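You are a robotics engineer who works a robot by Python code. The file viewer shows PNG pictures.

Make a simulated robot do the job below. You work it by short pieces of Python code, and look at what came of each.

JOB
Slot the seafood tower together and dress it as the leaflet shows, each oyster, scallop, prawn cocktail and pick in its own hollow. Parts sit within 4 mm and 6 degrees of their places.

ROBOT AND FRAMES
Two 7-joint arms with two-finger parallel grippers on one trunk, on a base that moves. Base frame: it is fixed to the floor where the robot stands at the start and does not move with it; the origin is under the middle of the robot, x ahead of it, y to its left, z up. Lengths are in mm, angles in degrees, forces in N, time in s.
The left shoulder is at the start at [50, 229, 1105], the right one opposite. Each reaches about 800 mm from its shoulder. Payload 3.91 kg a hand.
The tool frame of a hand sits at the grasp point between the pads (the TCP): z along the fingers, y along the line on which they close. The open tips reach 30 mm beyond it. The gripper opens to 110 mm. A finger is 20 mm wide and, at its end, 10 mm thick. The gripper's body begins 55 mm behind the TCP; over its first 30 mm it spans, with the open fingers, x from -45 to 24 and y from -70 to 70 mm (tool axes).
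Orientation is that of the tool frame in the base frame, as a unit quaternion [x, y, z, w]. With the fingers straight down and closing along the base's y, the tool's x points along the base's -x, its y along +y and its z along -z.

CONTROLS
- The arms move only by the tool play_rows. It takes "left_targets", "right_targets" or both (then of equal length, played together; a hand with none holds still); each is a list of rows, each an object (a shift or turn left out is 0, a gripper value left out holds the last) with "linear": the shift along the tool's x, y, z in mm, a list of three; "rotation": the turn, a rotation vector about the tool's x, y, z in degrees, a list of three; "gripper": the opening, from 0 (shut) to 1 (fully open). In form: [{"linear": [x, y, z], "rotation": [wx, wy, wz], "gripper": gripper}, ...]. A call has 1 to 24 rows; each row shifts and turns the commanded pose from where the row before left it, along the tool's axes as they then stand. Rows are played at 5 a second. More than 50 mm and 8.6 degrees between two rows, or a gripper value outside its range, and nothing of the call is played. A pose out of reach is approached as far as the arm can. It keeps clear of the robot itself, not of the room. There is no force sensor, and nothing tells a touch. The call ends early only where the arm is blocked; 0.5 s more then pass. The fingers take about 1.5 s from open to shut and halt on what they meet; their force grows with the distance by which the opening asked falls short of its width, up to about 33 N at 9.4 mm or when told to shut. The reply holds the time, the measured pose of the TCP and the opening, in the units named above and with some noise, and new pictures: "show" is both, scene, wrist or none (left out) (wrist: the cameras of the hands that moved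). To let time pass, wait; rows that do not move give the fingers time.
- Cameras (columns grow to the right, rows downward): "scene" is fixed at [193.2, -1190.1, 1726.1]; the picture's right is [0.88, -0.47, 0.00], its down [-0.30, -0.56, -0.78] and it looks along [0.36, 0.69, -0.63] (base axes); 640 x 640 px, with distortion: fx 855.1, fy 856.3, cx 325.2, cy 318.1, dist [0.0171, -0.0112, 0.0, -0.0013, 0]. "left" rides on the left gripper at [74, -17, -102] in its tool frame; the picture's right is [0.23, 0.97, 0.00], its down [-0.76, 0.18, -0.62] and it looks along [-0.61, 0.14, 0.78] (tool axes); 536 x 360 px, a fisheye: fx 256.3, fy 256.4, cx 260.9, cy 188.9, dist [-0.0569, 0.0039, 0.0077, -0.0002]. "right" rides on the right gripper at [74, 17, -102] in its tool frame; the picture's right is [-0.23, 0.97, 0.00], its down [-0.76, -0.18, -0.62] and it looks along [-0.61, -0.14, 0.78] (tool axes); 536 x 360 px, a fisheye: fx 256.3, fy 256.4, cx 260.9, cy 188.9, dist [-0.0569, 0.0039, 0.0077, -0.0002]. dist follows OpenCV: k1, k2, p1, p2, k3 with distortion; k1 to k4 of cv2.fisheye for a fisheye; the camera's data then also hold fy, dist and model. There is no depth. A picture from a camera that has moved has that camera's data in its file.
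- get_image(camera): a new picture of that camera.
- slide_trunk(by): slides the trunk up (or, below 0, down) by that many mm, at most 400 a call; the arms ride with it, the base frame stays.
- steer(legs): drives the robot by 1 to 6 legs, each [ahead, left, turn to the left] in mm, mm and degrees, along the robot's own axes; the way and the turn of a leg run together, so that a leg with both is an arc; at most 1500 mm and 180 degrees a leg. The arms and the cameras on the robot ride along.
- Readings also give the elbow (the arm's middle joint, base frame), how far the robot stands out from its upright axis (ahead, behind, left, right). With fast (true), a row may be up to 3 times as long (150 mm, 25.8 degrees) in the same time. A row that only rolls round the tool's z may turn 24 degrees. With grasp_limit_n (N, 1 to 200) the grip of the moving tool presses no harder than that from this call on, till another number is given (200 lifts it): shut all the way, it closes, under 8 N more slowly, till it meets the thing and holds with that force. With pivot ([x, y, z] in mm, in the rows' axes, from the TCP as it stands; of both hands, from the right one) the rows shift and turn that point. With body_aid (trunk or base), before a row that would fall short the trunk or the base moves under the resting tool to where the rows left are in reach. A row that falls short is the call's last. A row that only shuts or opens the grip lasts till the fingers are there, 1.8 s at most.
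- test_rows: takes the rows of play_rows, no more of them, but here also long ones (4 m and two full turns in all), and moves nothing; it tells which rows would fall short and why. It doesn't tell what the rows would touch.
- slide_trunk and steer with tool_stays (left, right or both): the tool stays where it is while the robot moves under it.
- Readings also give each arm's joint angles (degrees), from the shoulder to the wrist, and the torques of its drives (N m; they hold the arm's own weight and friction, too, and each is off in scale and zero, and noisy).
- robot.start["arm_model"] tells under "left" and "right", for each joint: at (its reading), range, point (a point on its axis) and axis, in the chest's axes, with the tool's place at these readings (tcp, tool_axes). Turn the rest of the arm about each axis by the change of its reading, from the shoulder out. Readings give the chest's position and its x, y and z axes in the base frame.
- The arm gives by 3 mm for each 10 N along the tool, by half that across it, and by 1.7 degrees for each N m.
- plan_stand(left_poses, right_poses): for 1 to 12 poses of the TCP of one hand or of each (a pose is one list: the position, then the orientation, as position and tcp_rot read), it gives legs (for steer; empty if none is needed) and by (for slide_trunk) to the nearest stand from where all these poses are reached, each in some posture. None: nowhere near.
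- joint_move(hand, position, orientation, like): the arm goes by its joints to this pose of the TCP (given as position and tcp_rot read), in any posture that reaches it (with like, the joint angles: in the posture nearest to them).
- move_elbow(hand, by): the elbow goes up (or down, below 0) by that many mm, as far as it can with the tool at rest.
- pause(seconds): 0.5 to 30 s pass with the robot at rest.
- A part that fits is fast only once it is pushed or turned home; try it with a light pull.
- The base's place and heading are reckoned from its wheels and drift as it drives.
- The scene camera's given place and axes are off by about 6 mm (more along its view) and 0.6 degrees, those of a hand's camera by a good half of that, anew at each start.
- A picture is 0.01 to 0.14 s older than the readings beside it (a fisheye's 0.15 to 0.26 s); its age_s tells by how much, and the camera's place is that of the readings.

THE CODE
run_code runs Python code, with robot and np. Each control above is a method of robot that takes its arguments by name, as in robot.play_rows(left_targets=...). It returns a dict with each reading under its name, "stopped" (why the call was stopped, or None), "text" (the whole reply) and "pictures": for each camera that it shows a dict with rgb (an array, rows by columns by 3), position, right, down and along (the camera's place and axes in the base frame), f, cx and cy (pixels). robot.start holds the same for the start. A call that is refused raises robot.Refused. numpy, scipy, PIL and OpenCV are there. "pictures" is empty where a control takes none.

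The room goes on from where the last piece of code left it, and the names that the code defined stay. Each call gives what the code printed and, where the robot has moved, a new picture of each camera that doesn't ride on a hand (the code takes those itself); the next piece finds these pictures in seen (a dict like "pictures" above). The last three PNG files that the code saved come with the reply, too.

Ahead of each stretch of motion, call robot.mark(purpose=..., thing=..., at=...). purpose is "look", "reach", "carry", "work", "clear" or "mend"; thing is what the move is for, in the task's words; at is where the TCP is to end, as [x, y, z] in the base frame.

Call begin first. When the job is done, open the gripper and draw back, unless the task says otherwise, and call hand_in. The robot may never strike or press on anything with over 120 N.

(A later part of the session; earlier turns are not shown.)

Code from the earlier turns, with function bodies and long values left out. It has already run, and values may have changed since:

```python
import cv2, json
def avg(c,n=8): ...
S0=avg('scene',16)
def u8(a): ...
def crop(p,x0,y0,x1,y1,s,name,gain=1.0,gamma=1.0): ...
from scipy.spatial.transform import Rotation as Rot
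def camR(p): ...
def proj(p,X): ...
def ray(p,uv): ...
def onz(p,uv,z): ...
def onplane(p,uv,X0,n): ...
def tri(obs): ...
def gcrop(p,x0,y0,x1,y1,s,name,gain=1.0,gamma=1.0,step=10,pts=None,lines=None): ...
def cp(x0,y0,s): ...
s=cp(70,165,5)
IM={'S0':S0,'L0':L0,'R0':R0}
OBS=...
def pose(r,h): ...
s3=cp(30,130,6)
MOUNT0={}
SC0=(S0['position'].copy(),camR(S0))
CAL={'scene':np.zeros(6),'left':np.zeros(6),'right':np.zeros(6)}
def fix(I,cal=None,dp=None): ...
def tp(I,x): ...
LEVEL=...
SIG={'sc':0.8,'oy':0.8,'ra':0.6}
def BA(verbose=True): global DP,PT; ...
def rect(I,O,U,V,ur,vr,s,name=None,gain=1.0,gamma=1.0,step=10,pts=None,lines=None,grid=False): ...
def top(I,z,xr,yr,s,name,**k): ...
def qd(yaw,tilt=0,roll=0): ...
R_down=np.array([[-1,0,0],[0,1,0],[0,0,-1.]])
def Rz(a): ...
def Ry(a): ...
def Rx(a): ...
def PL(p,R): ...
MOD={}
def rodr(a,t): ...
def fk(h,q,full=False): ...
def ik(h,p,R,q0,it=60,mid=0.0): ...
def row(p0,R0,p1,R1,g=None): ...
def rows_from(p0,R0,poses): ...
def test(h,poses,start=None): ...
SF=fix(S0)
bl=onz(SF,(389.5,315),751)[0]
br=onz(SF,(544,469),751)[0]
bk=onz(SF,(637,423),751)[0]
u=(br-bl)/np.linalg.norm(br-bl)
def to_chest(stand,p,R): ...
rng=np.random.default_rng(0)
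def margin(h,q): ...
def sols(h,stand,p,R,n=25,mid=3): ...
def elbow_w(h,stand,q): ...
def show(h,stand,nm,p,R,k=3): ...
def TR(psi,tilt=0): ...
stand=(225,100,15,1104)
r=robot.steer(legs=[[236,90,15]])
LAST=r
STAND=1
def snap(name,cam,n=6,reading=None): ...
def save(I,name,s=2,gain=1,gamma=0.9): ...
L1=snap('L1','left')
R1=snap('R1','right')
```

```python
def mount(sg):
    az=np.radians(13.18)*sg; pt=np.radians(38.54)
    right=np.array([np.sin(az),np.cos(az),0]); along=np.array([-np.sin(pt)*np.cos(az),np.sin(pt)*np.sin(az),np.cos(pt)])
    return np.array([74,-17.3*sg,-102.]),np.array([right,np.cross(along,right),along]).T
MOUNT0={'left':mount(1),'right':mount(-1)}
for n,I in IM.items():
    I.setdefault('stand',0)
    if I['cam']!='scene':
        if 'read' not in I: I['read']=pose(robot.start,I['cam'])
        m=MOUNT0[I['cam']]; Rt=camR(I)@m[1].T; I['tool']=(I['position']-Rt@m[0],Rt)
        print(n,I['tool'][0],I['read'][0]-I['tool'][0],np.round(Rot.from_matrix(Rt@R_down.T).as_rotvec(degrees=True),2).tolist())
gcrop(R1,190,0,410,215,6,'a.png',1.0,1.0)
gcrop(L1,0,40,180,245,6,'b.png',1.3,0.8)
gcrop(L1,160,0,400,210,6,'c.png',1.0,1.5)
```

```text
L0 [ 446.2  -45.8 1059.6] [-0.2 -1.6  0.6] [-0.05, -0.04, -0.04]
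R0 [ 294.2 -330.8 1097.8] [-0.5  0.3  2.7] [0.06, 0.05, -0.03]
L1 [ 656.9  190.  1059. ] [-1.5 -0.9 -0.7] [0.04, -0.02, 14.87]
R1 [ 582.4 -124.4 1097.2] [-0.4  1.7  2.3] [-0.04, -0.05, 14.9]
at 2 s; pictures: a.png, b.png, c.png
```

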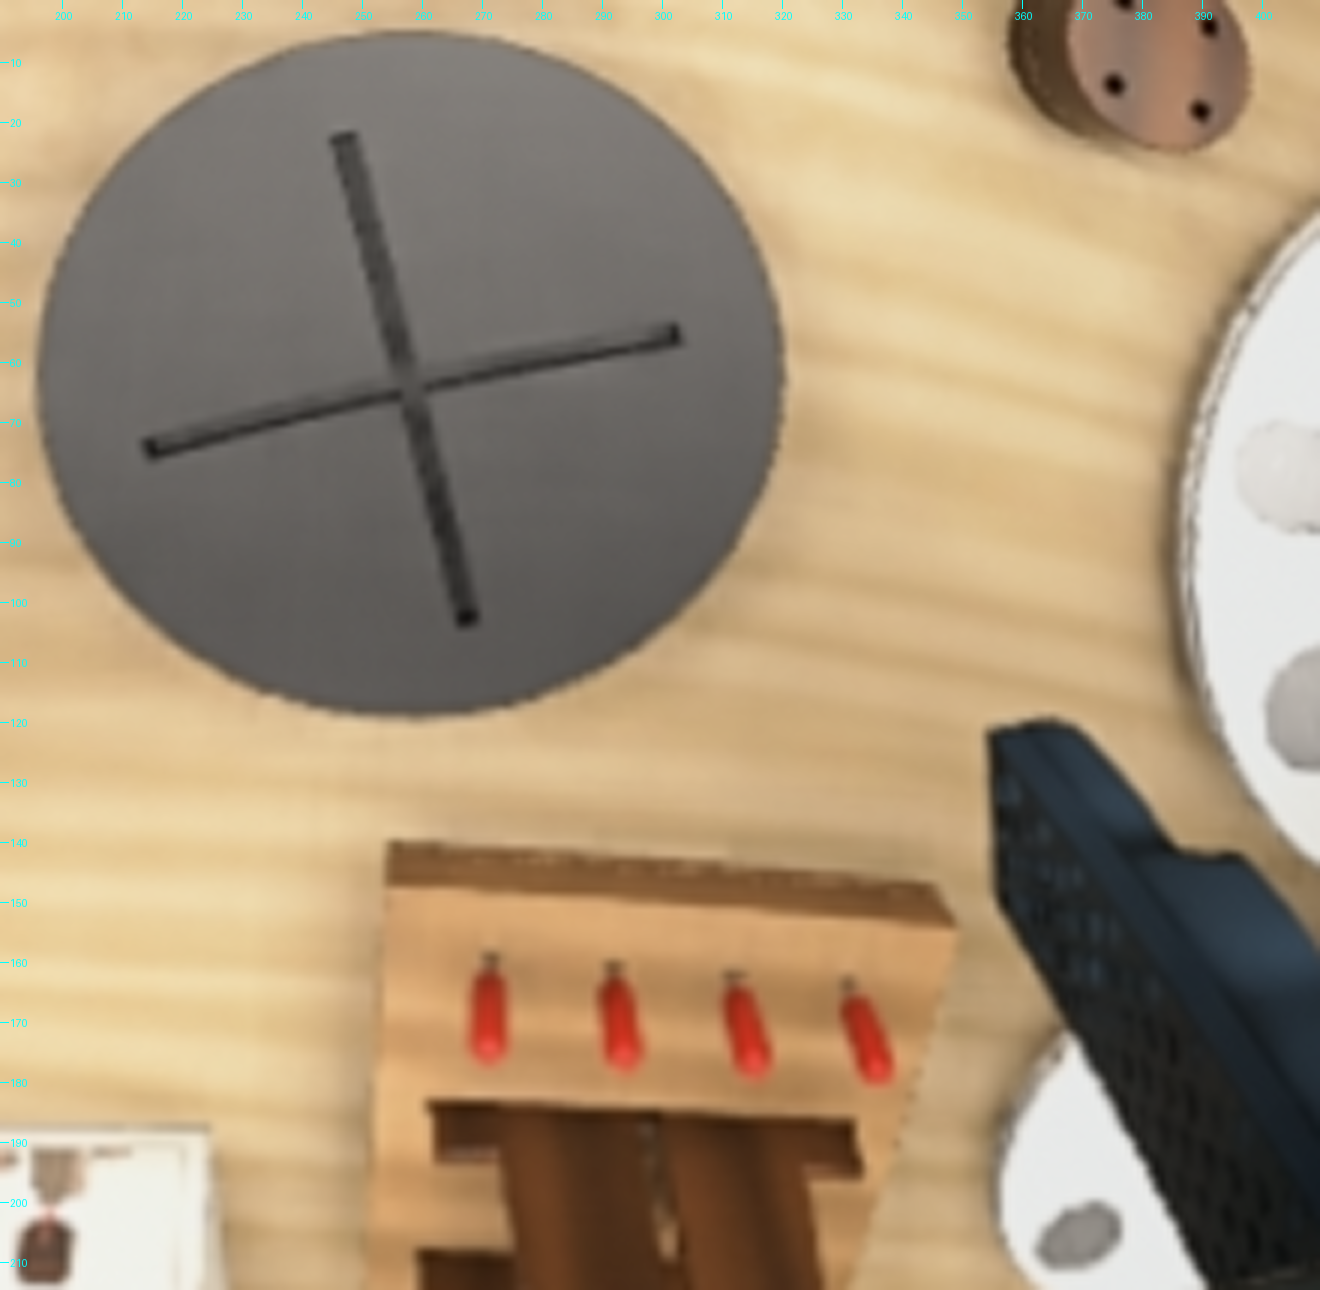

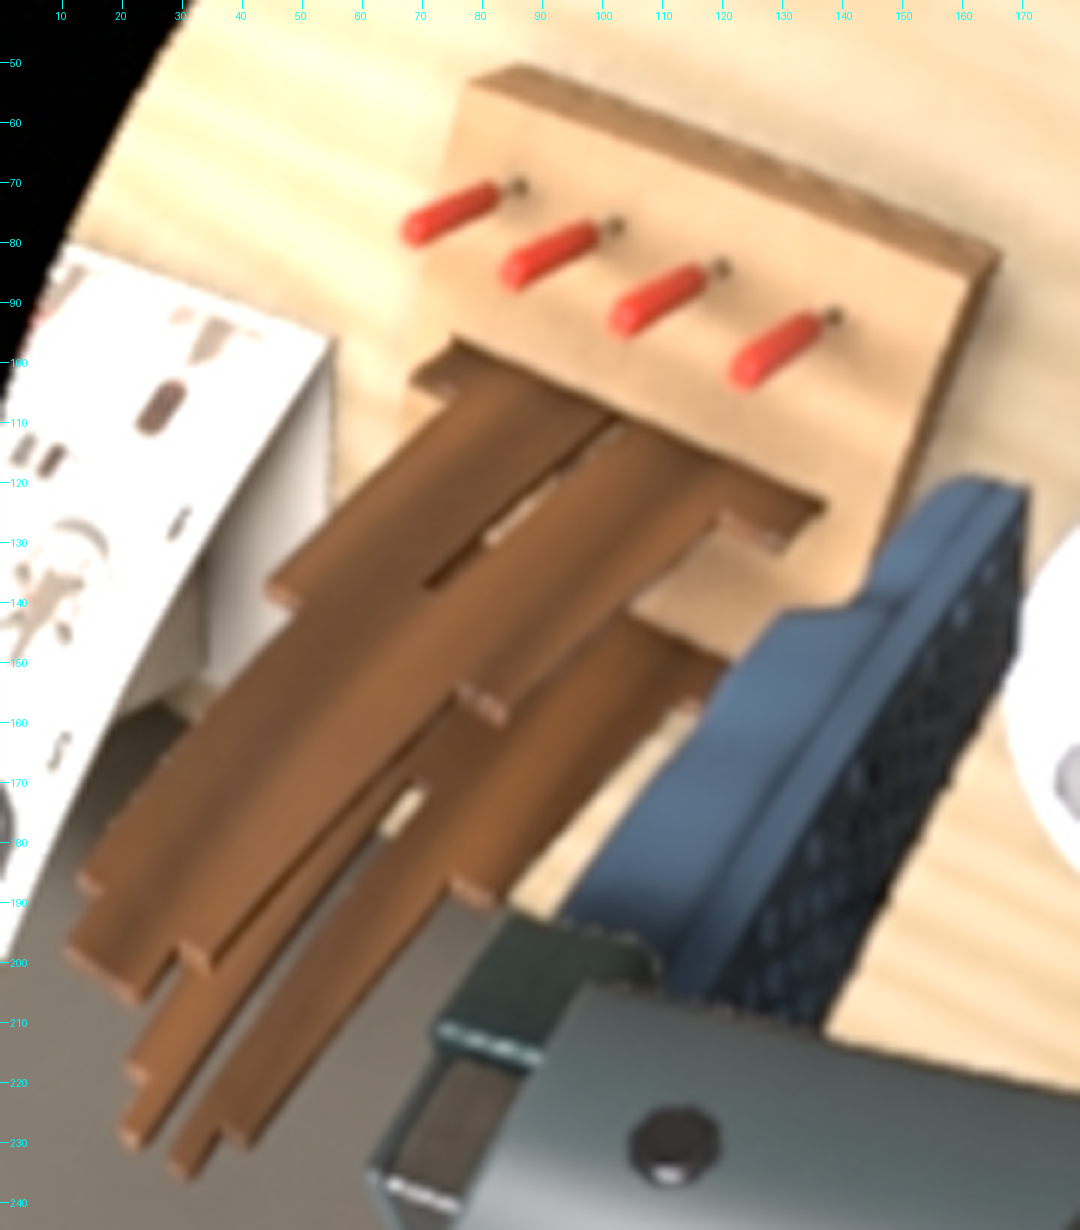

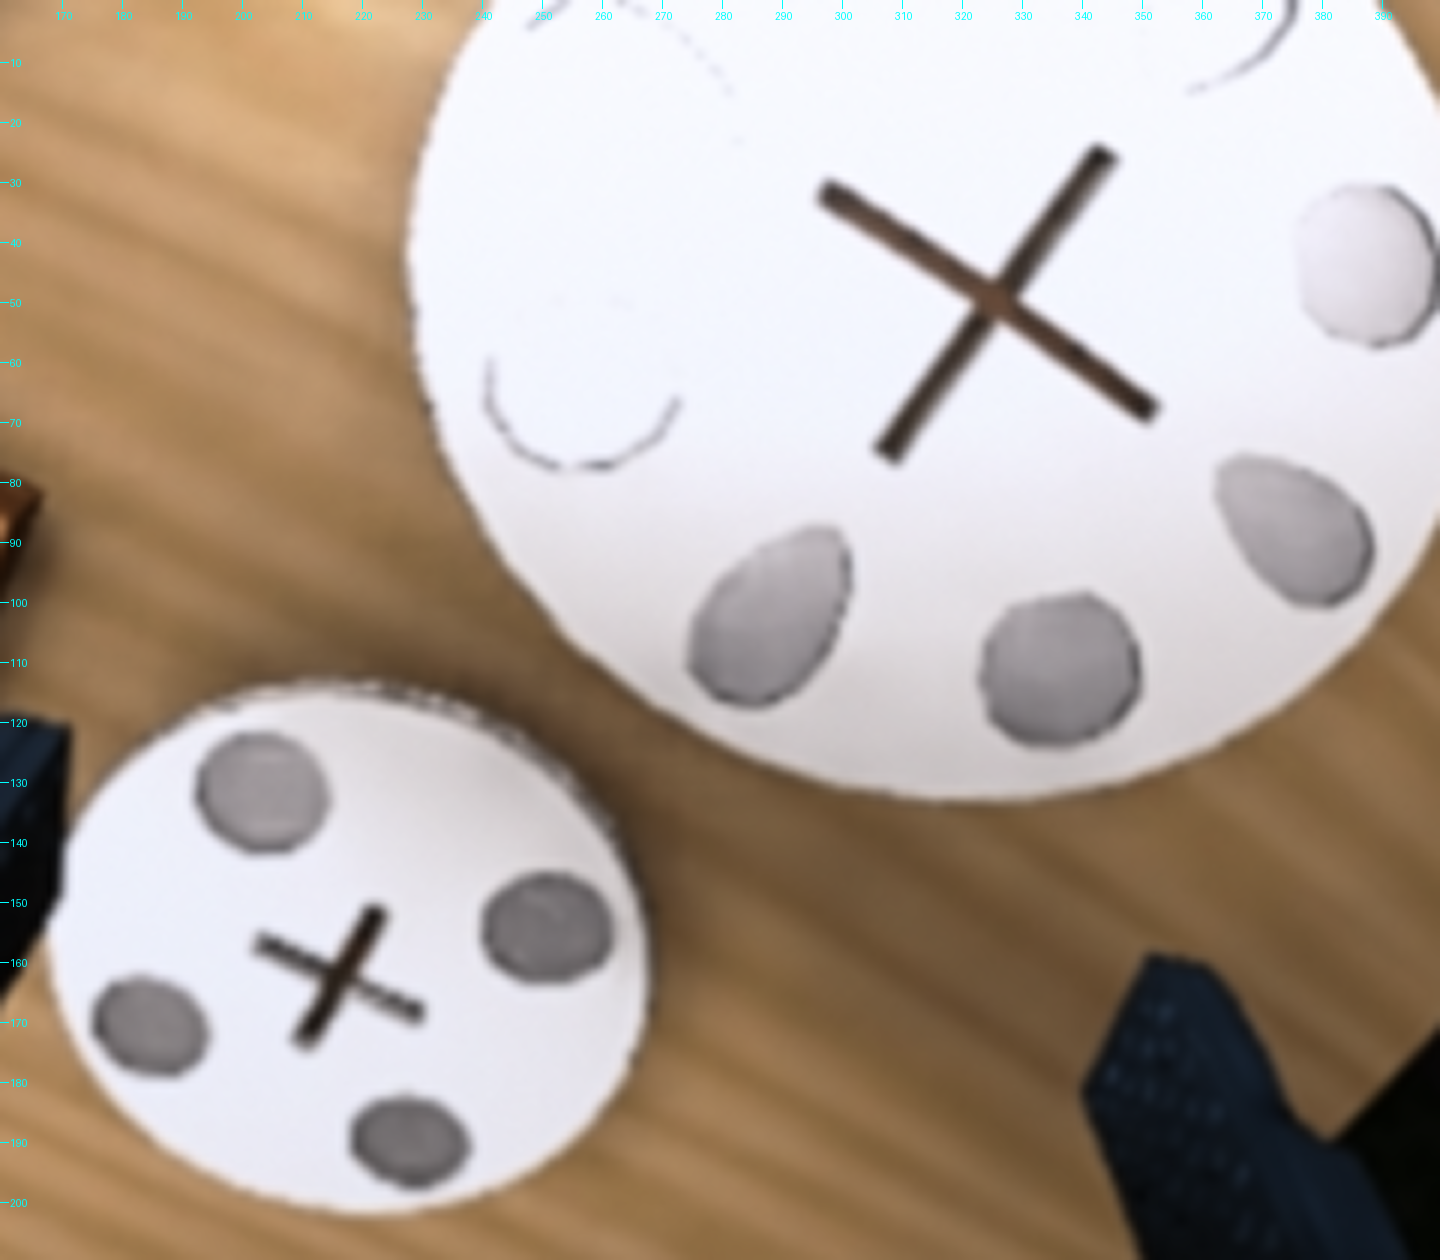

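```python
from scipy.ndimage import map_coordinates, gaussian_filter1d
PAR={'cal_scene':CAL['scene'].copy(),'cal_left':np.zeros(6),'cal_right':np.zeros(6),'st0':np.zeros(4),'st1':np.zeros(4)}
PRI={'cal_scene':(np.zeros(6),np.array([5,5,5,.45,.45,.45])),'cal_left':(np.zeros(6),np.array([2.5,2.5,2.5,.3,.3,.3])),'cal_right':(np.zeros(6),np.array([2.5,2.5,2.5,.3,.3,.3])),'st1':(np.zeros(4),np.array([8,8,0.5,0.6]))}
STC={0:np.zeros(3),1:np.array([212,118,0.])}
def to_world(p,R,st,P=None):
    s=(PAR if P is None else P)['st%d'%st]; Q=Rz(s[3])
    return Q@(p-STC[st])+STC[st]+s[:3],Q@R
def from_world(p,R,st):
    s=PAR['st%d'%st]; Q=Rz(-s[3]); return Q@(np.array(p,float)-STC[st]-s[:3])+STC[st],Q@R
def rv(v): 
    v=np.radians(v); t=np.linalg.norm(v); return np.eye(3) if t<1e-12 else rodr(v/t,t)
def toolw(I,P=None):
    P=PAR if P is None else P
    p,R=to_world(*I['tool'],I['stand'],P); dp=P.get('dp_'+I['name'])
    if dp is not None: p=p+dp[:3]; R=rv(dp[3:])@R
    return p,R
def fix(I,P=None):
    P=PAR if P is None else P
    J={k:I[k] for k in ('f','fy','cx','cy','dist','model')}; c=P['cal_'+I['cam']]
    if I['cam']=='scene': pos=SC0[0]+c[:3]; R=SC0[1]@rv(c[3:])
    else:
        p,Rt=toolw(I,P); m=MOUNT0[I['cam']]; pos=p+Rt@(m[0]+c[:3]); R=Rt@m[1]@rv(c[3:])
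    J['position']=pos;J['right']=R[:,0];J['down']=R[:,1];J['along']=R[:,2];J['R']=R
    return J
_camR=camR
def camR(p): return p['R'] if 'R' in p else _camR(p)
for n in IM: IM[n]['name']=n
def snap(name,cam,n=6):
    I=avg(cam,n); I['cam']=cam; I['stand']=STAND; I['name']=name; I.pop('reading',None)
    if cam!='scene':
        m=MOUNT0[cam]; Rt=camR(I)@m[1].T; I['tool']=(I['position']-Rt@m[0],Rt)
        I['read']=pose(LAST,cam); I['width']=LAST[cam+'_gripper_width']
    IM[name]=I; return I
# terms: (keys, function(P)->residuals, label)
TERMS={}
def camkeys(n):
    I=IM[n]; k=['cal_'+I['cam']]
    if I['cam']!='scene':
        k+=['st%d'%I['stand'],'dp_'+n]
        if 'dp_'+n not in PAR: PAR['dp_'+n]=np.zeros(6); PRI['dp_'+n]=(np.zeros(6),np.array([.4,.4,.4,.06,.06,.06]))
    return k
def add_pt(k,n,uv,sg=0.4):
    uv=np.array(uv,float)
    TERMS[('pt',k,n)]=(camkeys(n)+['X_'+k],lambda P:(proj(fix(IM[n],P),P['X_'+k])[0]-uv)/sg)
def add_tool(lbl,n,n_tool,x,uv,sg=1.0):
    uv=np.array(uv,float);x=np.array(x,float)
    def f(P):
        p,R=toolw(IM[n_tool],P); return (proj(fix(IM[n],P),p+R@x)[0]-uv)/sg
    TERMS[('tool',lbl,n,n_tool)]=(list(set(camkeys(n)+camkeys(n_tool))),f)
def solve(free=None,terms=None,verbose=False,fixed=('st0',),iters=12):
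    T=[(l,t) for l,t in TERMS.items() if terms is None or terms(l)]
    keys=sorted({k for _,t in T for k in t[0]}-set(fixed)) if free is None else list(free)
    T=[(l,t) for l,t in T if set(t[0])&set(keys)]
    off={};n=0
    for k in keys: off[k]=n;n+=len(PAR[k])
    for it in range(iters):
        H=np.eye(n)*1e-6; g=np.zeros(n)
        for k in keys:
            if k in PRI:
                m,s=PRI[k]; i=np.arange(off[k],off[k]+len(m)); H[i,i]+=1/s**2; g[i]+=(PAR[k]-m)/s**2
        for l,(ks,f) in T:
            r=f(PAR); w=1/(1+(r/2)**2); cols=[];idx=[]
            for k in ks:
                if k not in off: continue
                v=PAR[k]
                for j in range(len(v)):
                    v2=v.copy(); v2[j]+=1e-3; PAR[k]=v2; cols.append((f(PAR)-r)/1e-3); idx.append(off[k]+j)
                PAR[k]=v
            J=np.array(cols).T; H[np.ix_(idx,idx)]+=J.T@(J*w[:,None]); g[idx]+=J.T@(w*r)
        d=-np.linalg.solve(H,g)
        for k in keys: PAR[k]=PAR[k]+d[off[k]:off[k]+len(PAR[k])]
        if np.abs(d).max()<0.01: break
    sd=np.sqrt(np.diag(np.linalg.inv(H))); SD={k:sd[off[k]:off[k]+len(PAR[k])] for k in keys}
    if verbose:
        for l,(ks,f) in T:
            r=f(PAR)
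            if np.sqrt((r**2).mean())>1.8: print('  big',l,r.round(1) if len(r)<5 else np.sqrt((r**2).mean()).round(1))
    return SD
def pr(SD,keys=None):
    for k in (keys or SD): print(k,np.round(PAR[k],2).tolist(),'+-',np.round(SD[k],2).tolist())
a1=cp(190,0,6); b1=cp(0,40,6); c1=cp(160,0,6); f3=cp(0,0,3)
NEW={'R1':{'base_c':a1(411,390),'base_-x':a1(343,131),'base_+x':a1(468,627),'base_+y':a1(682,334),'base_-y':a1(142,450),'cap++':a1(1200,110),'cap+-':a1(1115,84),'cap-+':a1(1209,26),
 'rack_b-':a1(388,841),'rack_t-':a1(385,884),'rack_b+':a1(934,884),'rack_t+':a1(958,929),'pk0':a1(491,961),'pk1':a1(614,968),'pk2':a1(734,977),'pk3':a1(848,986),
 'bp_c':f3(1337,278),'bp_-x':f3(1353,210),'bp_+x':f3(1317,345),'bp_-y':f3(1284,259),'bp_+y':f3(1382,296),'oyA':f3(294,121),'oyB':f3(146,268),'oyC':f3(205,395),'sc1':f3(323,290),'sc3':f3(222,260)},
 'L1':{'rack_b-':b1(521,63),'rack_t-':b1(466,80),'rack_b+':b1(1003,253),'rack_t+':b1(969,281),'pk0':b1(518,187),'pk1':b1(615,226),'pk2':b1(721,269),'pk3':b1(833,316),
 'bp_c':c1(996,300),'bp_-x':c1(1108,149),'bp_+x':c1(883,460),'bp_-y':c1(821,189),'bp_+y':c1(1157,415),'base_+x':f3(302,32),
 'sp_c':c1(341,978),'sp_h--':c1(262,792),'sp_h-+':c1(548,927),'sp_h++':c1(410,1141),'sp_h+-':c1(150,1026)},
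 'S0':{'sp_c':s(1075,183),'sp_h--':s(1017,264),'sp_h-+':s(929,157),'sp_h++':s(1130,105)}}
for n,d in NEW.items():
    for k,uv in d.items(): OBS.setdefault(k,{})[n]=uv
for k,o in OBS.items():
    if len(o)<2: continue
    PAR['X_'+k]=tri([(fix(IM[n]),uv) for n,uv in o.items()])[0]
    for n,uv in o.items(): add_pt(k,n,uv,SIG.get(k[:2],0.4))
for x,uv in (((9.5,-55,30),(171.3,120.5)),((-9.5,-55,30),(169.5,149)),((9.5,55,30),(351,158.2)),((-9.5,55,30),(340,181.5))): add_tool(str(x),'L0','L0',x,uv,0.7)
for x,uv in (((9.5,55,30),(354.2,121.3)),((-9.5,55,30),(355.8,149.5)),((9.5,-55,30),(171.7,158.7)),((-9.5,-55,30),(182.5,182))): add_tool(str(x),'R0','R0',x,uv,0.7)
add_tool('a','S0','L0',(0,55,30),(s3(393,328)+s3(468,313))/2); add_tool('b','S0','L0',(0,-63,30),(s3(537,551)+s3(613,534))/2); add_tool('c','S0','R0',(0,-63,30),(s3(207,1295)+s3(308,1263))/2)
def add_level(g,sg=0.3):
    def f(P):
        z=np.array([P['X_'+k][2] for k in g]); return (z-z.mean())/sg
    TERMS[('lvl',g[0])]=(['X_'+k for k in g],f)
for g in LEVEL+[['sp_c','sp_h--','sp_h-+','sp_h++']]: add_level(g)
SD=solve(verbose=True); pr(SD)
```

```text
X_base_+x [657.83, -110.12, 768.77] +- [1.29, 0.98, 1.23]
X_base_+y [566.27, -54.32, 768.82] +- [1.08, 0.93, 1.23]
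X_base_-x [510.61, -147.4, 768.94] +- [0.99, 0.84, 1.22]
X_base_-y [603.67, -203.09, 768.91] +- [1.2, 0.92, 1.23]
X_base_c [584.98, -128.39, 768.82] +- [1.15, 0.9, 1.23]
X_bp_+x [637.94, 259.39, 767.64] +- [1.4, 1.51, 1.56]
X_bp_+y [586.62, 315.01, 767.6] +- [1.37, 1.68, 1.57]
X_bp_-x [530.84, 263.86, 767.64] +- [1.23, 1.51, 1.55]
X_bp_-y [581.91, 208.43, 767.69] +- [1.25, 1.35, 1.54]
X_bp_c [584.39, 261.28, 767.66] +- [1.3, 1.5, 1.56]
X_cap++ [470.29, 83.42, 792.91] +- [0.99, 1.09, 1.37]
X_cap+- [469.37, 56.3, 792.9] +- [0.96, 1.02, 1.37]
X_cap-+ [443.05, 84.29, 792.93] +- [0.95, 1.09, 1.37]
X_cap-- [442.33, 56.97, 792.91] +- [0.95, 1.04, 1.37]
X_oyA [502.72, -430.57, 765.94] +- [1.33, 1.3, 1.54]
X_oyB [575.02, -600.14, 765.97] +- [1.7, 1.75, 1.55]
X_oyC [691.18, -569.02, 766.0] +- [1.9, 1.69, 1.55]
X_pk0 [770.03, -99.17, 776.58] +- [1.49, 1.12, 1.34]
X_pk1 [771.79, -59.12, 776.58] +- [1.49, 1.14, 1.34]
X_pk2 [773.68, -18.71, 776.59] +- [1.49, 1.17, 1.35]
X_pk3 [775.47, 21.32, 776.64] +- [1.49, 1.22, 1.35]
X_rack_b+ [751.27, 56.65, 745.51] +- [1.62, 1.38, 1.62]
X_rack_b- [744.05, -132.46, 745.5] +- [1.61, 1.23, 1.62]
X_rack_t+ [751.1, 56.7, 776.42] +- [1.52, 1.33, 1.36]
X_rack_t- [742.79, -132.78, 776.44] +- [1.53, 1.2, 1.35]
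X_sc1 [624.33, -424.45, 767.52] +- [1.57, 1.38, 1.53]
X_sc2 [698.16, -483.92, 767.52] +- [1.9, 1.61, 1.54]
X_sc3 [586.47, -513.28, 767.51] +- [1.57, 1.49, 1.53]
X_sc4 [474.28, -540.96, 767.52] +- [1.51, 1.71, 1.54]
X_sp_c [852.07, 198.65, 768.08] +- [1.88, 1.64, 1.66]
X_sp_h++ [900.67, 242.9, 768.11] +- [2.07, 1.82, 1.67]
X_sp_h-+ [807.16, 247.02, 768.07] +- [1.78, 1.69, 1.66]
X_sp_h-- [803.51, 153.81, 768.13] +- [1.7, 1.48, 1.65]
cal_left [-0.93, -0.32, 2.21, 0.13, 0.06, -0.0] +- [0.48, 0.46, 0.51, 0.14, 0.14, 0.11]
cal_right [-0.93, -1.59, 3.82, 0.04, 0.12, 0.08] +- [0.47, 0.45, 0.53, 0.14, 0.11, 0.1]
cal_scene [4.13, -4.86, 0.78, -0.55, 0.31, 0.55] +- [2.6, 2.81, 3.23, 0.1, 0.12, 0.14]
dp_L0 [-0.07, 0.02, -0.3, 0.03, 0.0, 0.0] +- [0.37, 0.38, 0.37, 0.06, 0.06, 0.06]
dp_L1 [-0.03, -0.2, 0.08, -0.04, -0.0, 0.0] +- [0.38, 0.38, 0.38, 0.06, 0.06, 0.06]
dp_R0 [0.04, -0.0, -0.01, -0.01, -0.0, -0.01] +- [0.37, 0.38, 0.38, 0.05, 0.06, 0.05]
dp_R1 [0.04, 0.21, 0.23, 0.03, 0.01, -0.01] +- [0.38, 0.38, 0.36, 0.05, 0.06, 0.05]
st1 [2.65, 4.03, 0.48, -0.45] +- [0.94, 1.18, 0.44, 0.1]
at 2 s; pictures: none, as the robot has not moved
```

```python
def frame(v): return v[:3],Rz(v[5])@rv(np.array([v[3],v[4],0.]))   # x,y,z, tilt about local x, local y, yaw
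# panel local: x along width, y normal, z up from bottom
def outline(d,kind):
    w0,h1,w1,w2,h2,w3,w4,h3,w5,H,t,sw,sh=d
    half=[(w0,0),(w0,h1),(w1,h1),(w2,h2),(w3,h2),(w4,h3),(w5,h3),(w5,H)]
    if kind=='top': half=[(0,0)]+half+[(sw,H),(sw,sh),(0,sh)]
    else: half=[(0,sh),(sw,sh),(sw,0)]+half+[(0,H)]
    return np.array(half+[(-a,b) for a,b in half[::-1]][1:-1],float)
def gray_edges(I,uv,nrm,w=2.5,mode='outer',thr=8,pol=0):
    ts=np.arange(-w-1.5,w+1.51,0.25)
    Q=uv[:,None,:]+ts[None,:,None]*nrm[:,None,:]
    if 'spl' not in I:
        from scipy.ndimage import spline_filter
        I['spl']=[spline_filter(np.asarray(I['rgb'][...,c],float)) for c in range(3)]
    V=np.stack([map_coordinates(I['spl'][c],[Q[...,1],Q[...,0]],order=3,prefilter=False,mode='nearest') for c in range(3)],-1)
    G=gaussian_filter1d(V,2,axis=1,order=1)*4
    g=np.linalg.norm(G,axis=2)/np.sqrt(3) if pol==0 else pol*G.mean(2)
    out=np.full(len(uv),np.nan)
    for i in range(len(uv)):
        gi=g[i]; pk=[j for j in range(6,len(ts)-6) if gi[j]>=gi[j-1] and gi[j]>gi[j+1] and gi[j]>thr]
        if not pk: continue
        m=max(gi[j] for j in pk)
        if mode=='outer': j=[j for j in pk if gi[j]>0.55*m][-1]
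        elif mode=='near': j=min([j for j in pk if gi[j]>0.4*m],key=lambda j:abs(ts[j]))
        else: j=max(pk,key=lambda j:gi[j])
        out[i]=ts[j]+0.25*0.5*(gi[j-1]-gi[j+1])/(gi[j-1]-2*gi[j]+gi[j+1])
    return out
EDG={}
def add_edges(lbl,n,keys,ptsf,tang,outw,w=2.5,sg=0.5,mask=None,**kw):
    F=fix(IM[n]); X=ptsf(PAR); uv=proj(F,X); t=proj(F,X+tang*0.5)-uv
    t/=np.linalg.norm(t,axis=1)[:,None]; nr=np.stack([-t[:,1],t[:,0]],1)
    nr*=np.sign(((proj(F,X+outw*0.5)-uv)*nr).sum(1)+1e-9)[:,None]
    H,W=IM[n]['rgb'].shape[:2]
    ok=(uv[:,0]>4)&(uv[:,0]<W-5)&(uv[:,1]>4)&(uv[:,1]<H-5)
    if mask is not None: ok&=mask(uv,X)
    o=gray_edges(IM[n],uv,nr,w,**kw); ok&=np.isfinite(o)
    m=(uv+nr*np.nan_to_num(o)[:,None])[ok]; nr=nr[ok]; EDG[(lbl,n)]=m
    TERMS.pop(('edge',lbl,n),None)
    if ok.sum(): TERMS[('edge',lbl,n)]=(camkeys(n)+keys,lambda P:((proj(fix(IM[n],P),ptsf(P)[ok])-m)*nr).sum(1)/sg)
    return ok.sum()
def panel_pts(pk,kind,P,seg,fr,side,posef=None):
    o=outline(P['pdim'],kind); A=o[seg];B=o[(seg+1)%len(o)]; q=A+(B-A)*fr[:,None]
    L=np.stack([q[:,0],side*P['pdim'][10]/2,q[:,1]],1); p,R=frame(P[pk]) if posef is None else posef(P); return p+L@R.T
def panel_edges(pk,kind,n,segs=None,step=8,posef=None,keys=None,lbl=None,**kw):
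    o=outline(PAR['pdim'],kind); seg=[];fr=[]
    for i in range(len(o)):
        if segs is not None and i not in segs: continue
        Ln=np.linalg.norm(o[(i+1)%len(o)]-o[i]); k=int((Ln-4)//step)+1 if Ln>7 else 0
        for j in range(k): seg.append(i); fr.append((j+.5)/k if Ln<30 else (3+(Ln-6)*(j+.5)/k)/Ln)
    seg=np.array(seg);fr=np.array(fr); p,R=frame(PAR[pk]) if posef is None else posef(PAR)
    t=o[(seg+1)%len(o)]-o[seg]; t/=np.linalg.norm(t,axis=1)[:,None]
    T=np.stack([t[:,0],0*t[:,0],t[:,1]],1)@R.T; O=np.stack([t[:,1],0*t[:,0],-t[:,0]],1)@R.T
    F=fix(IM[n]); Xc=panel_pts(pk,kind,PAR,seg,fr,0*fr,posef); v=F['position']-Xc
    near=np.sign(v@R[:,1]); side=np.where((v*O).sum(1)>0,-near,near)
    return add_edges(lbl or pk,n,(keys or [pk])+['pdim'],lambda P:panel_pts(pk,kind,P,seg,fr,side,posef),T,O,**kw)
def panel_lines(pk,kind,n,posef=None):
    o=outline(PAR['pdim'],kind); p,R=frame(PAR[pk]) if posef is None else posef(PAR); out=[]
    o=np.vstack([o,o[:1]]); oo=np.vstack([np.linspace(o[i],o[i+1],6) for i in range(len(o)-1)])
    for sd in (-1,1): out.append(proj(fix(IM[n]),p+np.stack([oo[:,0],0*oo[:,0]+sd*PAR['pdim'][10]/2,oo[:,1]],1)@R.T))
    return out
PAR['pdim']=np.array([73.5,52,51,43,156,27,22,256,12,272,6,3.5,134.]); PRI['pdim']=(PAR['pdim'].copy(),np.array([2,3,2,2,3,2,2,3,2,3,.7,.5,3]))
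PAR['pB']=np.array([903,-44.3,751.5,0,0,87.45]); PAR['pF']=np.array([833,-41.2,751.5,1.5,0,87.45])
for k in('pB','pF'): PRI[k]=(PAR[k].copy(),np.array([5,5,.3,2,.3,.5]))
def ov(n,box,s,name,lines=(),pts=(),gain=1.3,gamma=0.8):
    return gcrop(IM[n],*box,s,name,gain,gamma,lines=list(lines),pts=list(pts))
ov('S0',(290,120,410,300),7,'a.png',panel_lines('pB','top','S0')+panel_lines('pF','bot','S0'))
ov('L1',(0,80,150,245),7,'b.png',panel_lines('pB','top','L1')+panel_lines('pF','bot','L1'))
print([(i,tuple(q)) for i,q in enumerate(outline(PAR['pdim'],'top').tolist())]);print([(i,tuple(q)) for i,q in enumerate(outline(PAR['pdim'],'bot').tolist())])
```

```text
[(0, (0.0, 0.0)), (1, (73.5, 0.0)), (2, (73.5, 52.0)), (3, (51.0, 52.0)), (4, (43.0, 156.0)), (5, (27.0, 156.0)), (6, (22.0, 256.0)), (7, (12.0, 256.0)), (8, (12.0, 272.0)), (9, (3.5, 272.0)), (10, (3.5, 134.0)), (11, (0.0, 134.0)), (12, (-3.5, 134.0)), (13, (-3.5, 272.0)), (14, (-12.0, 272.0)), (15, (-12.0, 256.0)), (16, (-22.0, 256.0)), (17, (-27.0, 156.0)), (18, (-43.0, 156.0)), (19, (-51.0, 52.0)), (20, (-73.5, 52.0)), (21, (-73.5, 0.0))]
[(0, (0.0, 134.0)), (1, (3.5, 134.0)), (2, (3.5, 0.0)), (3, (73.5, 0.0)), (4, (73.5, 52.0)), (5, (51.0, 52.0)), (6, (43.0, 156.0)), (7, (27.0, 156.0)), (8, (22.0, 256.0)), (9, (12.0, 256.0)), (10, (12.0, 272.0)), (11, (0.0, 272.0)), (12, (-12.0, 272.0)), (13, (-12.0, 256.0)), (14, (-22.0, 256.0)), (15, (-27.0, 156.0)), (16, (-43.0, 156.0)), (17, (-51.0, 52.0)), (18, (-73.5, 52.0)), (19, (-73.5, 0.0)), (20, (-3.5, 0.0)), (21, (-3.5, 134.0))]
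at 2 s; pictures: a.png, b.png
```

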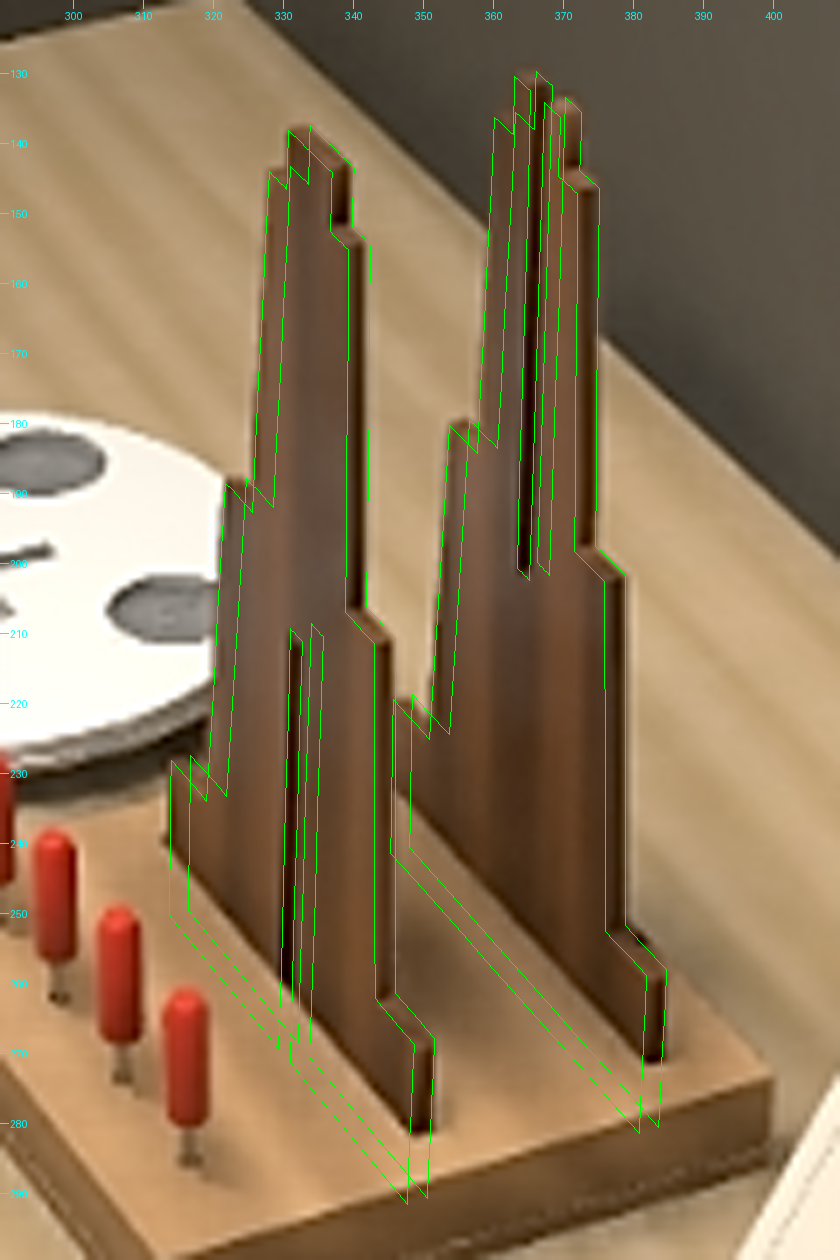

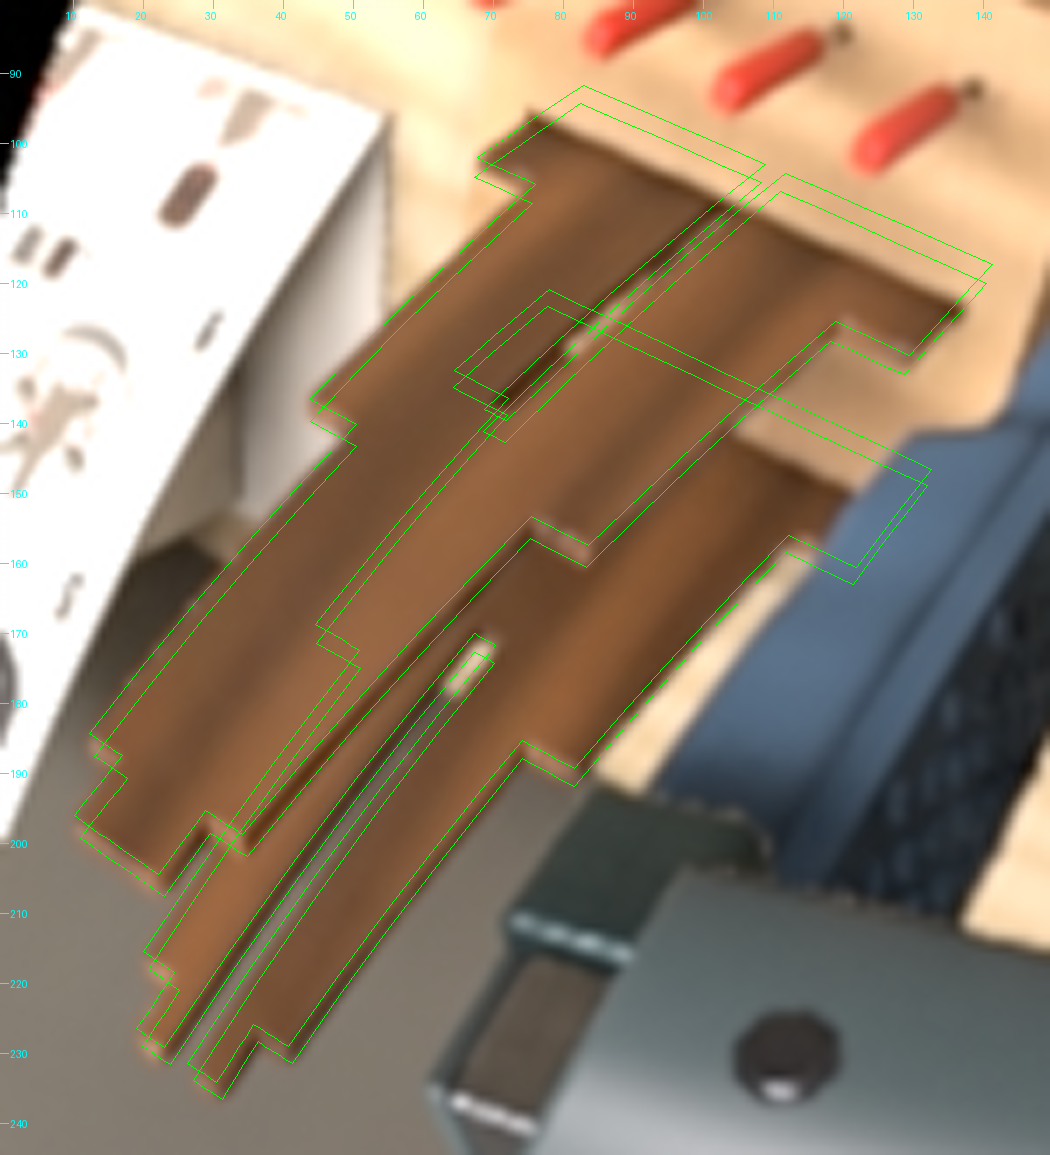

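```python
def circ_edges(key,n,a0=0,a1=360,N=48,lbl=None,**kw):
    an=np.radians(np.linspace(a0,a1,N,endpoint=False)); D=np.stack([np.cos(an),np.sin(an),0*an],1); T=np.stack([-np.sin(an),np.cos(an),0*an],1)
    return add_edges(lbl or key,n,[key],lambda P:P[key][:3]+D*P[key][3],T,D,**kw)
def cross_edges(key,n,L0_,L1_,N=6,**kw):
    # key: x,y,z,radius,yaw,half slot width
    A=[];U=[];Sg=[]
    for a in (0,90,180,270):
        for u in np.linspace(L0_,L1_,N):
            for sg_ in (-1,1): A.append(a);U.append(u);Sg.append(sg_)
    A=np.array(A);U=np.array(U);Sg=np.array(Sg)
    def dirs(P):
        an=np.radians(A+P[key][4]); return np.stack([np.cos(an),np.sin(an),0*an],1),np.stack([-np.sin(an),np.cos(an),0*an],1)
    def pts(P):
        D,T=dirs(P); return P[key][:3]+D*U[:,None]+T*(Sg*P[key][5])[:,None]
    D,T=dirs(PAR)
    return add_edges(key+'x',n,[key],pts,D,T*Sg[:,None],**kw)
def disc_lines(key,n,L):
    v=PAR[key]; F=fix(IM[n]); an=np.radians(np.arange(0,361,5)); out=[proj(F,v[:3]+v[3]*np.stack([np.cos(an),np.sin(an),0*an],1))]
    for a in (0,90):
        q=np.array([[-L,-v[5],0],[0,-v[5],0],[L,-v[5],0],[L,v[5],0],[0,v[5],0],[-L,v[5],0],[-L,-v[5],0]]); out.append(proj(F,v[:3]+q@Rz(a+v[4]).T))
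    return out
PAR['base']=np.array([585,-128.4,768.8,105,14.2,3.4]); PAR['bigp']=np.array([584.4,261.3,767.6,146,-2.45,3.4]); PAR['smlp']=np.array([852,198.7,768,95,-2.45,3.4])
def dark_mask(n,thr):
    g=cv2.erode(IM[n]['rgb'].mean(2).astype(np.float32),np.ones((7,7)))
    return lambda uv,X: g[np.clip(uv[:,1].astype(int),0,g.shape[0]-1),np.clip(uv[:,0].astype(int),0,g.shape[1]-1)]>thr
for rep in range(2):
    zm=lambda uv,X:X[:,2]>782
    panel_edges('pF','bot','S0',segs=[3,5,7,8,9,10,11,12,14,16,17,18],mask=zm,w=2)
    panel_edges('pB','top','S0',segs=[1,3,5,7,14,16,18],mask=zm,w=2)
    panel_edges('pF','bot','L1',segs=[3,4,5,9,10,11,12,14,15,16,17,18],mask=zm,w=2)
    panel_edges('pB','top','L1',segs=[3,4,5,7,9,12,14],mask=zm,w=2)
    panel_edges('pF','bot','R1',segs=[3,4,5,16,17,18],mask=lambda uv,X:(X[:,2]>782)&(uv[:,1]<222)&((uv[:,0]>300)|(uv[:,1]<205)),w=2)
    circ_edges('base','R1',pol=1,mode='max'); circ_edges('base','S0',-10,150,24,pol=1,mode='max'); circ_edges('base','L0',-30,70,16,pol=1,mode='max'); circ_edges('base','L1',-30,40,12,pol=1,mode='max')
    cross_edges('base','S0',12,68,pol=1,mode='max',w=1.5,thr=4); cross_edges('base','R1',12,68,pol=1,mode='max',w=1.5,thr=3,sg=0.7)
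    circ_edges('bigp','L1',pol=-1,mode='max'); circ_edges('bigp','S0',-10,90,16,pol=-1,mode='max'); circ_edges('bigp','R1',0,150,20,pol=-1,mode='max');circ_edges('bigp','R0',0,150,20,pol=-1,mode='max')
    cross_edges('bigp','L1',10,48,pol=1,mode='max',w=1.5); cross_edges('bigp','S0',10,48,pol=1,mode='max',w=1.5);cross_edges('bigp','R1',10,48,pol=1,mode='max',w=1.5)
    circ_edges('smlp','L1',-70,70,20,pol=-1,mode='max'); circ_edges('smlp','S0',20,160,20,pol=-1,mode='max'); cross_edges('smlp','L1',9,24,3,pol=1,mode='max',w=1.5); cross_edges('smlp','S0',9,24,3,pol=1,mode='max',w=1.5)
    SD=solve(verbose=rep==1,iters=6)
pr(SD,['pdim','pB','pF','base','bigp','smlp','cal_left','cal_right','cal_scene','st1','X_rack_b-','X_rack_t-','X_base_c','X_base_+x','X_base_-x','X_bp_c'])
ov('R1',(190,0,330,130),7,'a.png',disc_lines('base','R1',76),np.vstack([EDG[('base','R1')],EDG[('basex','R1')]]),1,1)
```

```text
big ('pt', 'bp_+y', 'S0') [-2.4 -0.9]
pdim [74.53, 52.48, 52.43, 43.76, 157.75, 28.83, 22.85, 256.09, 12.26, 271.81, 5.33, 1.7, 134.03] +- [0.35, 1.1, 0.32, 0.4, 1.0, 0.43, 0.46, 2.99, 0.37, 0.83, 0.39, 0.19, 3.0]
pB [902.77, -45.54, 751.63, -0.21, 0.04, 87.49] +- [1.41, 1.13, 0.29, 0.17, 0.14, 0.26]
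pF [831.84, -41.8, 751.39, 1.64, 0.16, 87.59] +- [1.26, 1.01, 0.29, 0.14, 0.13, 0.19]
base [584.9, -128.83, 769.18, 104.85, 14.35, 3.55] +- [0.84, 0.72, 0.96, 0.26, 0.19, 0.12]
bigp [584.4, 260.04, 769.08, 146.75, -2.54, 3.53] +- [1.07, 1.15, 1.14, 0.41, 0.19, 0.09]
smlp [852.49, 197.65, 769.1, 94.52, -2.47, 3.64] +- [1.45, 1.24, 1.17, 0.42, 0.57, 0.17]
cal_left [-0.46, -0.05, 2.18, 0.0, -0.05, -0.07] +- [0.4, 0.4, 0.46, 0.1, 0.11, 0.09]
cal_right [-0.73, -1.56, 3.97, -0.05, 0.12, 0.12] +- [0.41, 0.39, 0.51, 0.1, 0.09, 0.09]
cal_scene [3.07, -5.55, -2.1, -0.43, 0.35, 0.53] +- [2.21, 2.24, 2.34, 0.07, 0.1, 0.1]
st1 [2.02, 2.97, 0.71, -0.37] +- [0.84, 1.03, 0.42, 0.08]
X_rack_b- [744.36, -132.85, 746.53] +- [1.33, 1.1, 1.33]
X_rack_t- [743.04, -133.13, 777.41] +- [1.27, 1.08, 1.05]
X_base_c [585.56, -128.62, 769.22] +- [0.96, 0.81, 1.02]
X_base_+x [658.34, -110.54, 769.24] +- [1.04, 0.86, 1.01]
X_base_-x [511.06, -147.66, 769.33] +- [0.82, 0.75, 1.02]
X_bp_c [584.39, 260.02, 768.98] +- [1.13, 1.26, 1.17]
at 2 s; pictures: a.png
```

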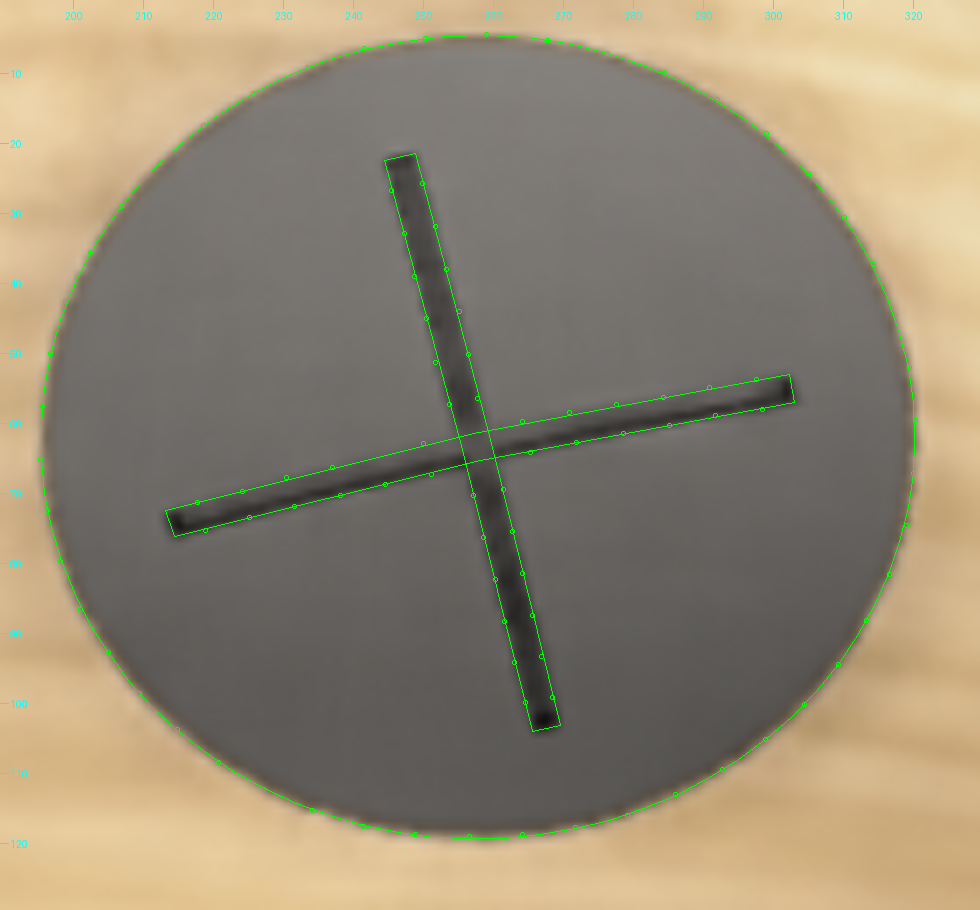

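```python
from scipy.spatial.transform import Slerp
LOG=[]
def cur(h):
    p=robot.get_image(camera=h)['pictures'][h]; m=MOUNT0[h]; Rt=_camR(p)@m[1].T
    return to_world(p['position']-Rt@m[0],Rt,STAND)
def psi_of(R): 
    return np.round(Rot.from_matrix(R@R_down.T).as_euler('ZYX',degrees=True),2)
def dense(start,wps,blend=40):
    # rounded polyline in position, rotation spread along each leg
    Ps=[np.array(start[0],float)]+[np.array(w[0],float) for w in wps]; Rs=[start[1]]+[w[1] for w in wps]
    pp=[];qq=[];leg=[]
    for i in range(len(wps)):
        rvv=Rot.from_matrix(Rs[i].T@Rs[i+1]).as_rotvec(); L=max(np.linalg.norm(Ps[i+1]-Ps[i]),np.degrees(np.linalg.norm(rvv))*5,1); k=int(np.ceil(L))
        f=np.arange(k)/k; pp.append(Ps[i]+(Ps[i+1]-Ps[i])*f[:,None]); qq.append((Rot.from_matrix(Rs[i])*Rot.from_rotvec(rvv*f[:,None])).as_quat()); leg.append(i+f)
    pp=np.vstack(pp+[Ps[-1][None]]); qq=np.vstack(qq+[Rot.from_matrix(Rs[-1]).as_quat()[None]]); leg=np.r_[np.concatenate(leg),len(wps)]
    for i in range(1,len(qq)):
        if qq[i]@qq[i-1]<0: qq[i]=-qq[i]
    b=min(int(blend),len(pp)-1)
    if b>1 and len(wps)>1:
        def sm(a):
            e=np.vstack([2*a[0]-a[b:0:-1],a,2*a[-1]-a[-2:-b-2:-1]]); k=np.ones(2*(b//2)+1); k/=k.sum()
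            return np.stack([np.convolve(e[:,c],k,'same') for c in range(a.shape[1])],1)[b:-b]
        pp=sm(pp); qq=sm(qq)
    return pp,qq,leg
def timing(n,ease=2):
    v=np.ones(n)
    if n>2*ease:
        for i in range(ease): v[i]=v[-1-i]=(i+1)/(ease+1)
    return np.cumsum(v)/v.sum()
def sample(start,wps,v=40,n=None,blend=40,ease=2):
    pp,qq,leg=dense(start,wps,blend); L=len(pp)-1
    if n is None:
        n=1
        while np.diff(np.r_[0,timing(n,ease)]).max()*L>v: n+=1
    out=[]
    for f in timing(n,ease):
        x=f*L; i=min(int(x),L-1); a=x-i
        out.append((pp[i]*(1-a)+pp[i+1]*a,Rot.from_quat(qq[i]*(1-a)+qq[i+1]*a).as_matrix()))
    return out
def play(L=None,Rr=None,gl=None,gr=None,starts=None,**kw):
    global LAST
    rows={}
    for h,poses,g in (('left',L,gl),('right',Rr,gr)):
        if poses is None: continue
        s0=starts[h] if starts and h in starts else cur(h)
        rs=rows_from(s0[0],s0[1],poses)
        if g is not None:
            gs=g if isinstance(g,(list,tuple,np.ndarray)) else [g]*len(rs)
            for r_,gg in zip(rs,gs):
                if gg is not None: r_['gripper']=float(gg)
        rows[h+'_targets']=rs
    n=len(next(iter(rows.values())))
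    for i in range(0,n,24):
        LAST=robot.play_rows(**{k:v[i:i+24] for k,v in rows.items()},**kw)
        if LAST['stopped']: print('STOPPED',LAST['stopped']); break
    for h,poses in (('left',L),('right',Rr)):
        if poses is not None: report(h,poses[-1])
    return LAST
def report(h,tg=None):
    p,R=cur(h); pr_,Rr_=to_world(*pose(LAST,h),STAND); LOG.append((h,R.T@(pr_-p),R.copy(),p.copy()))
    s=f"{h} t={LAST['time']} at {p} ypr {psi_of(R).tolist()} read-cam {pr_-p} w={LAST[h+'_gripper_width']}"
    if tg is not None: s+=f" err {p-tg[0]} {np.round(Rot.from_matrix(R@tg[1].T).as_rotvec(degrees=True),2).tolist()}"
    print(s); print('    q',LAST[h+'_joint angles'],'tau',LAST[h+'_joint torques'],'elbow',LAST[h+'_elbow'],'chest z',LAST['chest position'][2])
def tst(h,poses,start=None):
    s0=cur(h) if start is None else start
    if len(poses)>24: poses=[poses[int(round(i))] for i in np.linspace(0,len(poses)-1,24)]
    return robot.test_rows(**{h+'_targets':rows_from(s0[0],s0[1],poses)})['text']
def mark(purpose,thing,at): robot.mark(purpose=purpose,thing=thing,at=[round(float(x),1) for x in from_world(at,np.eye(3),STAND)[0]])
c0=cur('right'); print(c0[0],psi_of(c0[1]))
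GB=np.array([902.0,-45.5,998]); 
W=[(GB+[0,0,72],TR(87.5)),(GB,TR(87.5)),(GB+[0,0,45],TR(87.5)),((892,-95,1065),TR(55)),((850,-142,1088),TR(16)),((585,-129,1060),TR(14.3)),((585,-129,998),TR(14.3))]
print(tst('right',W))
```

```text
[ 582.8 -123.9 1097.9] [14.5 -0.1 -0.1]
right hand would fall short: row 1, 2, 3, 4, 5 (row 1: joint 1, 7 at its end (1 is at the shoulder); short by 190.0 mm and 42.0 degrees; another posture of the arm reaches the last pose; with body_aid the robot looks for a place from which the rows are in reach)
at 2 s; pictures: scene
```

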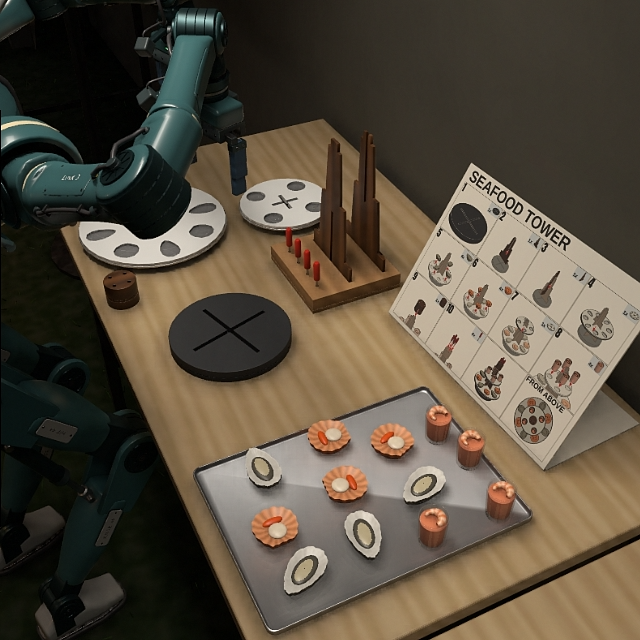

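```python
W=[(GB+[0,0,72],TR(-92.5)),(GB,TR(-92.5)),(GB+[0,0,45],TR(-92.5)),((892,-95,1065),TR(55-180)),((850,-142,1088),TR(16-180)),((585,-129,1060),TR(14.3-180)),((585,-129,998),TR(14.3-180))]
print(tst('right',W))
def stand_now():
    c=np.array(LAST['chest position']); hd=np.degrees(np.arctan2(LAST['chest axes'][0][1],LAST['chest axes'][0][0]))
    p,R=to_world(c,Rz(hd),STAND); return (p[0],p[1],np.degrees(np.arctan2(R[1,0],R[0,0])),p[2])
stand=stand_now(); print(stand)
def fkw(h,q,stand=None):
    stand=stand or stand_now(); p,R,P,A=fk(h,q,True); Q=Rz(stand[2]); o=np.array([stand[0],stand[1],stand[3]]); return Q@p+o,Q@R,P@Q.T+o
def follow(h,q,poses,stand=None,mid=0.5,verbose=True):
    stand=stand or stand_now(); out=[]
    for w in poses:
        q,e,a=ik(h,*to_chest(stand,w[0],w[1]),q,mid=mid,it=30); out.append(q)
        if verbose: print(np.round(w[0]),q.round(0),'m',round(margin(h,q)),'elb',elbow_w(h,stand,q).round(0),'' if e<1 and a<.5 else f'SHORT {e:.0f} {a:.0f}')
    return out
qn=np.array(LAST['right_joint angles'])
print(fkw('right',qn)[0])
show('right',stand,'pre',(780,-95,1095),TR(-92.5),6)
show('right',stand,'pre2',GB+[0,0,72],TR(-92.5),6)
```

```text
right hand would fall short: row 1, 2, 3, 4 (row 1: joint 1, 2 at its end (1 is at the shoulder); short by 31.0 mm and 10.0 degrees; another posture of the arm reaches the last pose; with body_aid the robot looks for a place from which the rows are in reach)
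(np.float64(215.8356217939527), np.float64(123.56139361909074), np.float64(14.497074431107706), np.float64(1105.207776790178))
[ 582.7 -123.2 1099.4]
pre right 
     [ 133.   50. -124.   80.  116.  -96.  131.] m 19 elb [ 535. -264. 1243.]
     [ 125.   53. -110.   80.  -71.  102.  -47.] m 13 elb [ 545. -270. 1217.]
     [-33. 140.  30.  80. 132. -84. 123.] m 7 elb [ 513. -233. 1301.]
     [-31. 144.  23.  80. -42.  81. -61.] m 3 elb [ 507. -218. 1316.]
     [ 130.  -21.  118.   80.   51.   87. -122.] m 2 elb [ 524.   62. 1289.]
     [107.  54. -82.  80. -83. 113. -44.] m 2 elb [ 565. -269. 1166.]
pre2 right 
     [ 114.   21. -129.   28.  -54.   97.  -72.] m 18 elb [ 612. -110. 1213.]
     [109.  -3. 106.  28.  68. 100. -97.] m 15 elb [ 609.  -15. 1201.]
     [115.   0. 134.  28.  41.  94. -93.] m 13 elb [ 604.  -30. 1222.]
     [106.  24. -93.  28. -87. 105. -69.] m 10 elb [ 620. -118. 1184.]
     [ 105.   24.  -91.   28.   92. -105.  111.] m 10 elb [ 621. -118. 1182.]
     [103.  -3.  81.  28.  93. 106. -98.] m 9 elb [ 615.  -12. 1178.]
at 2 s; pictures: scene
```

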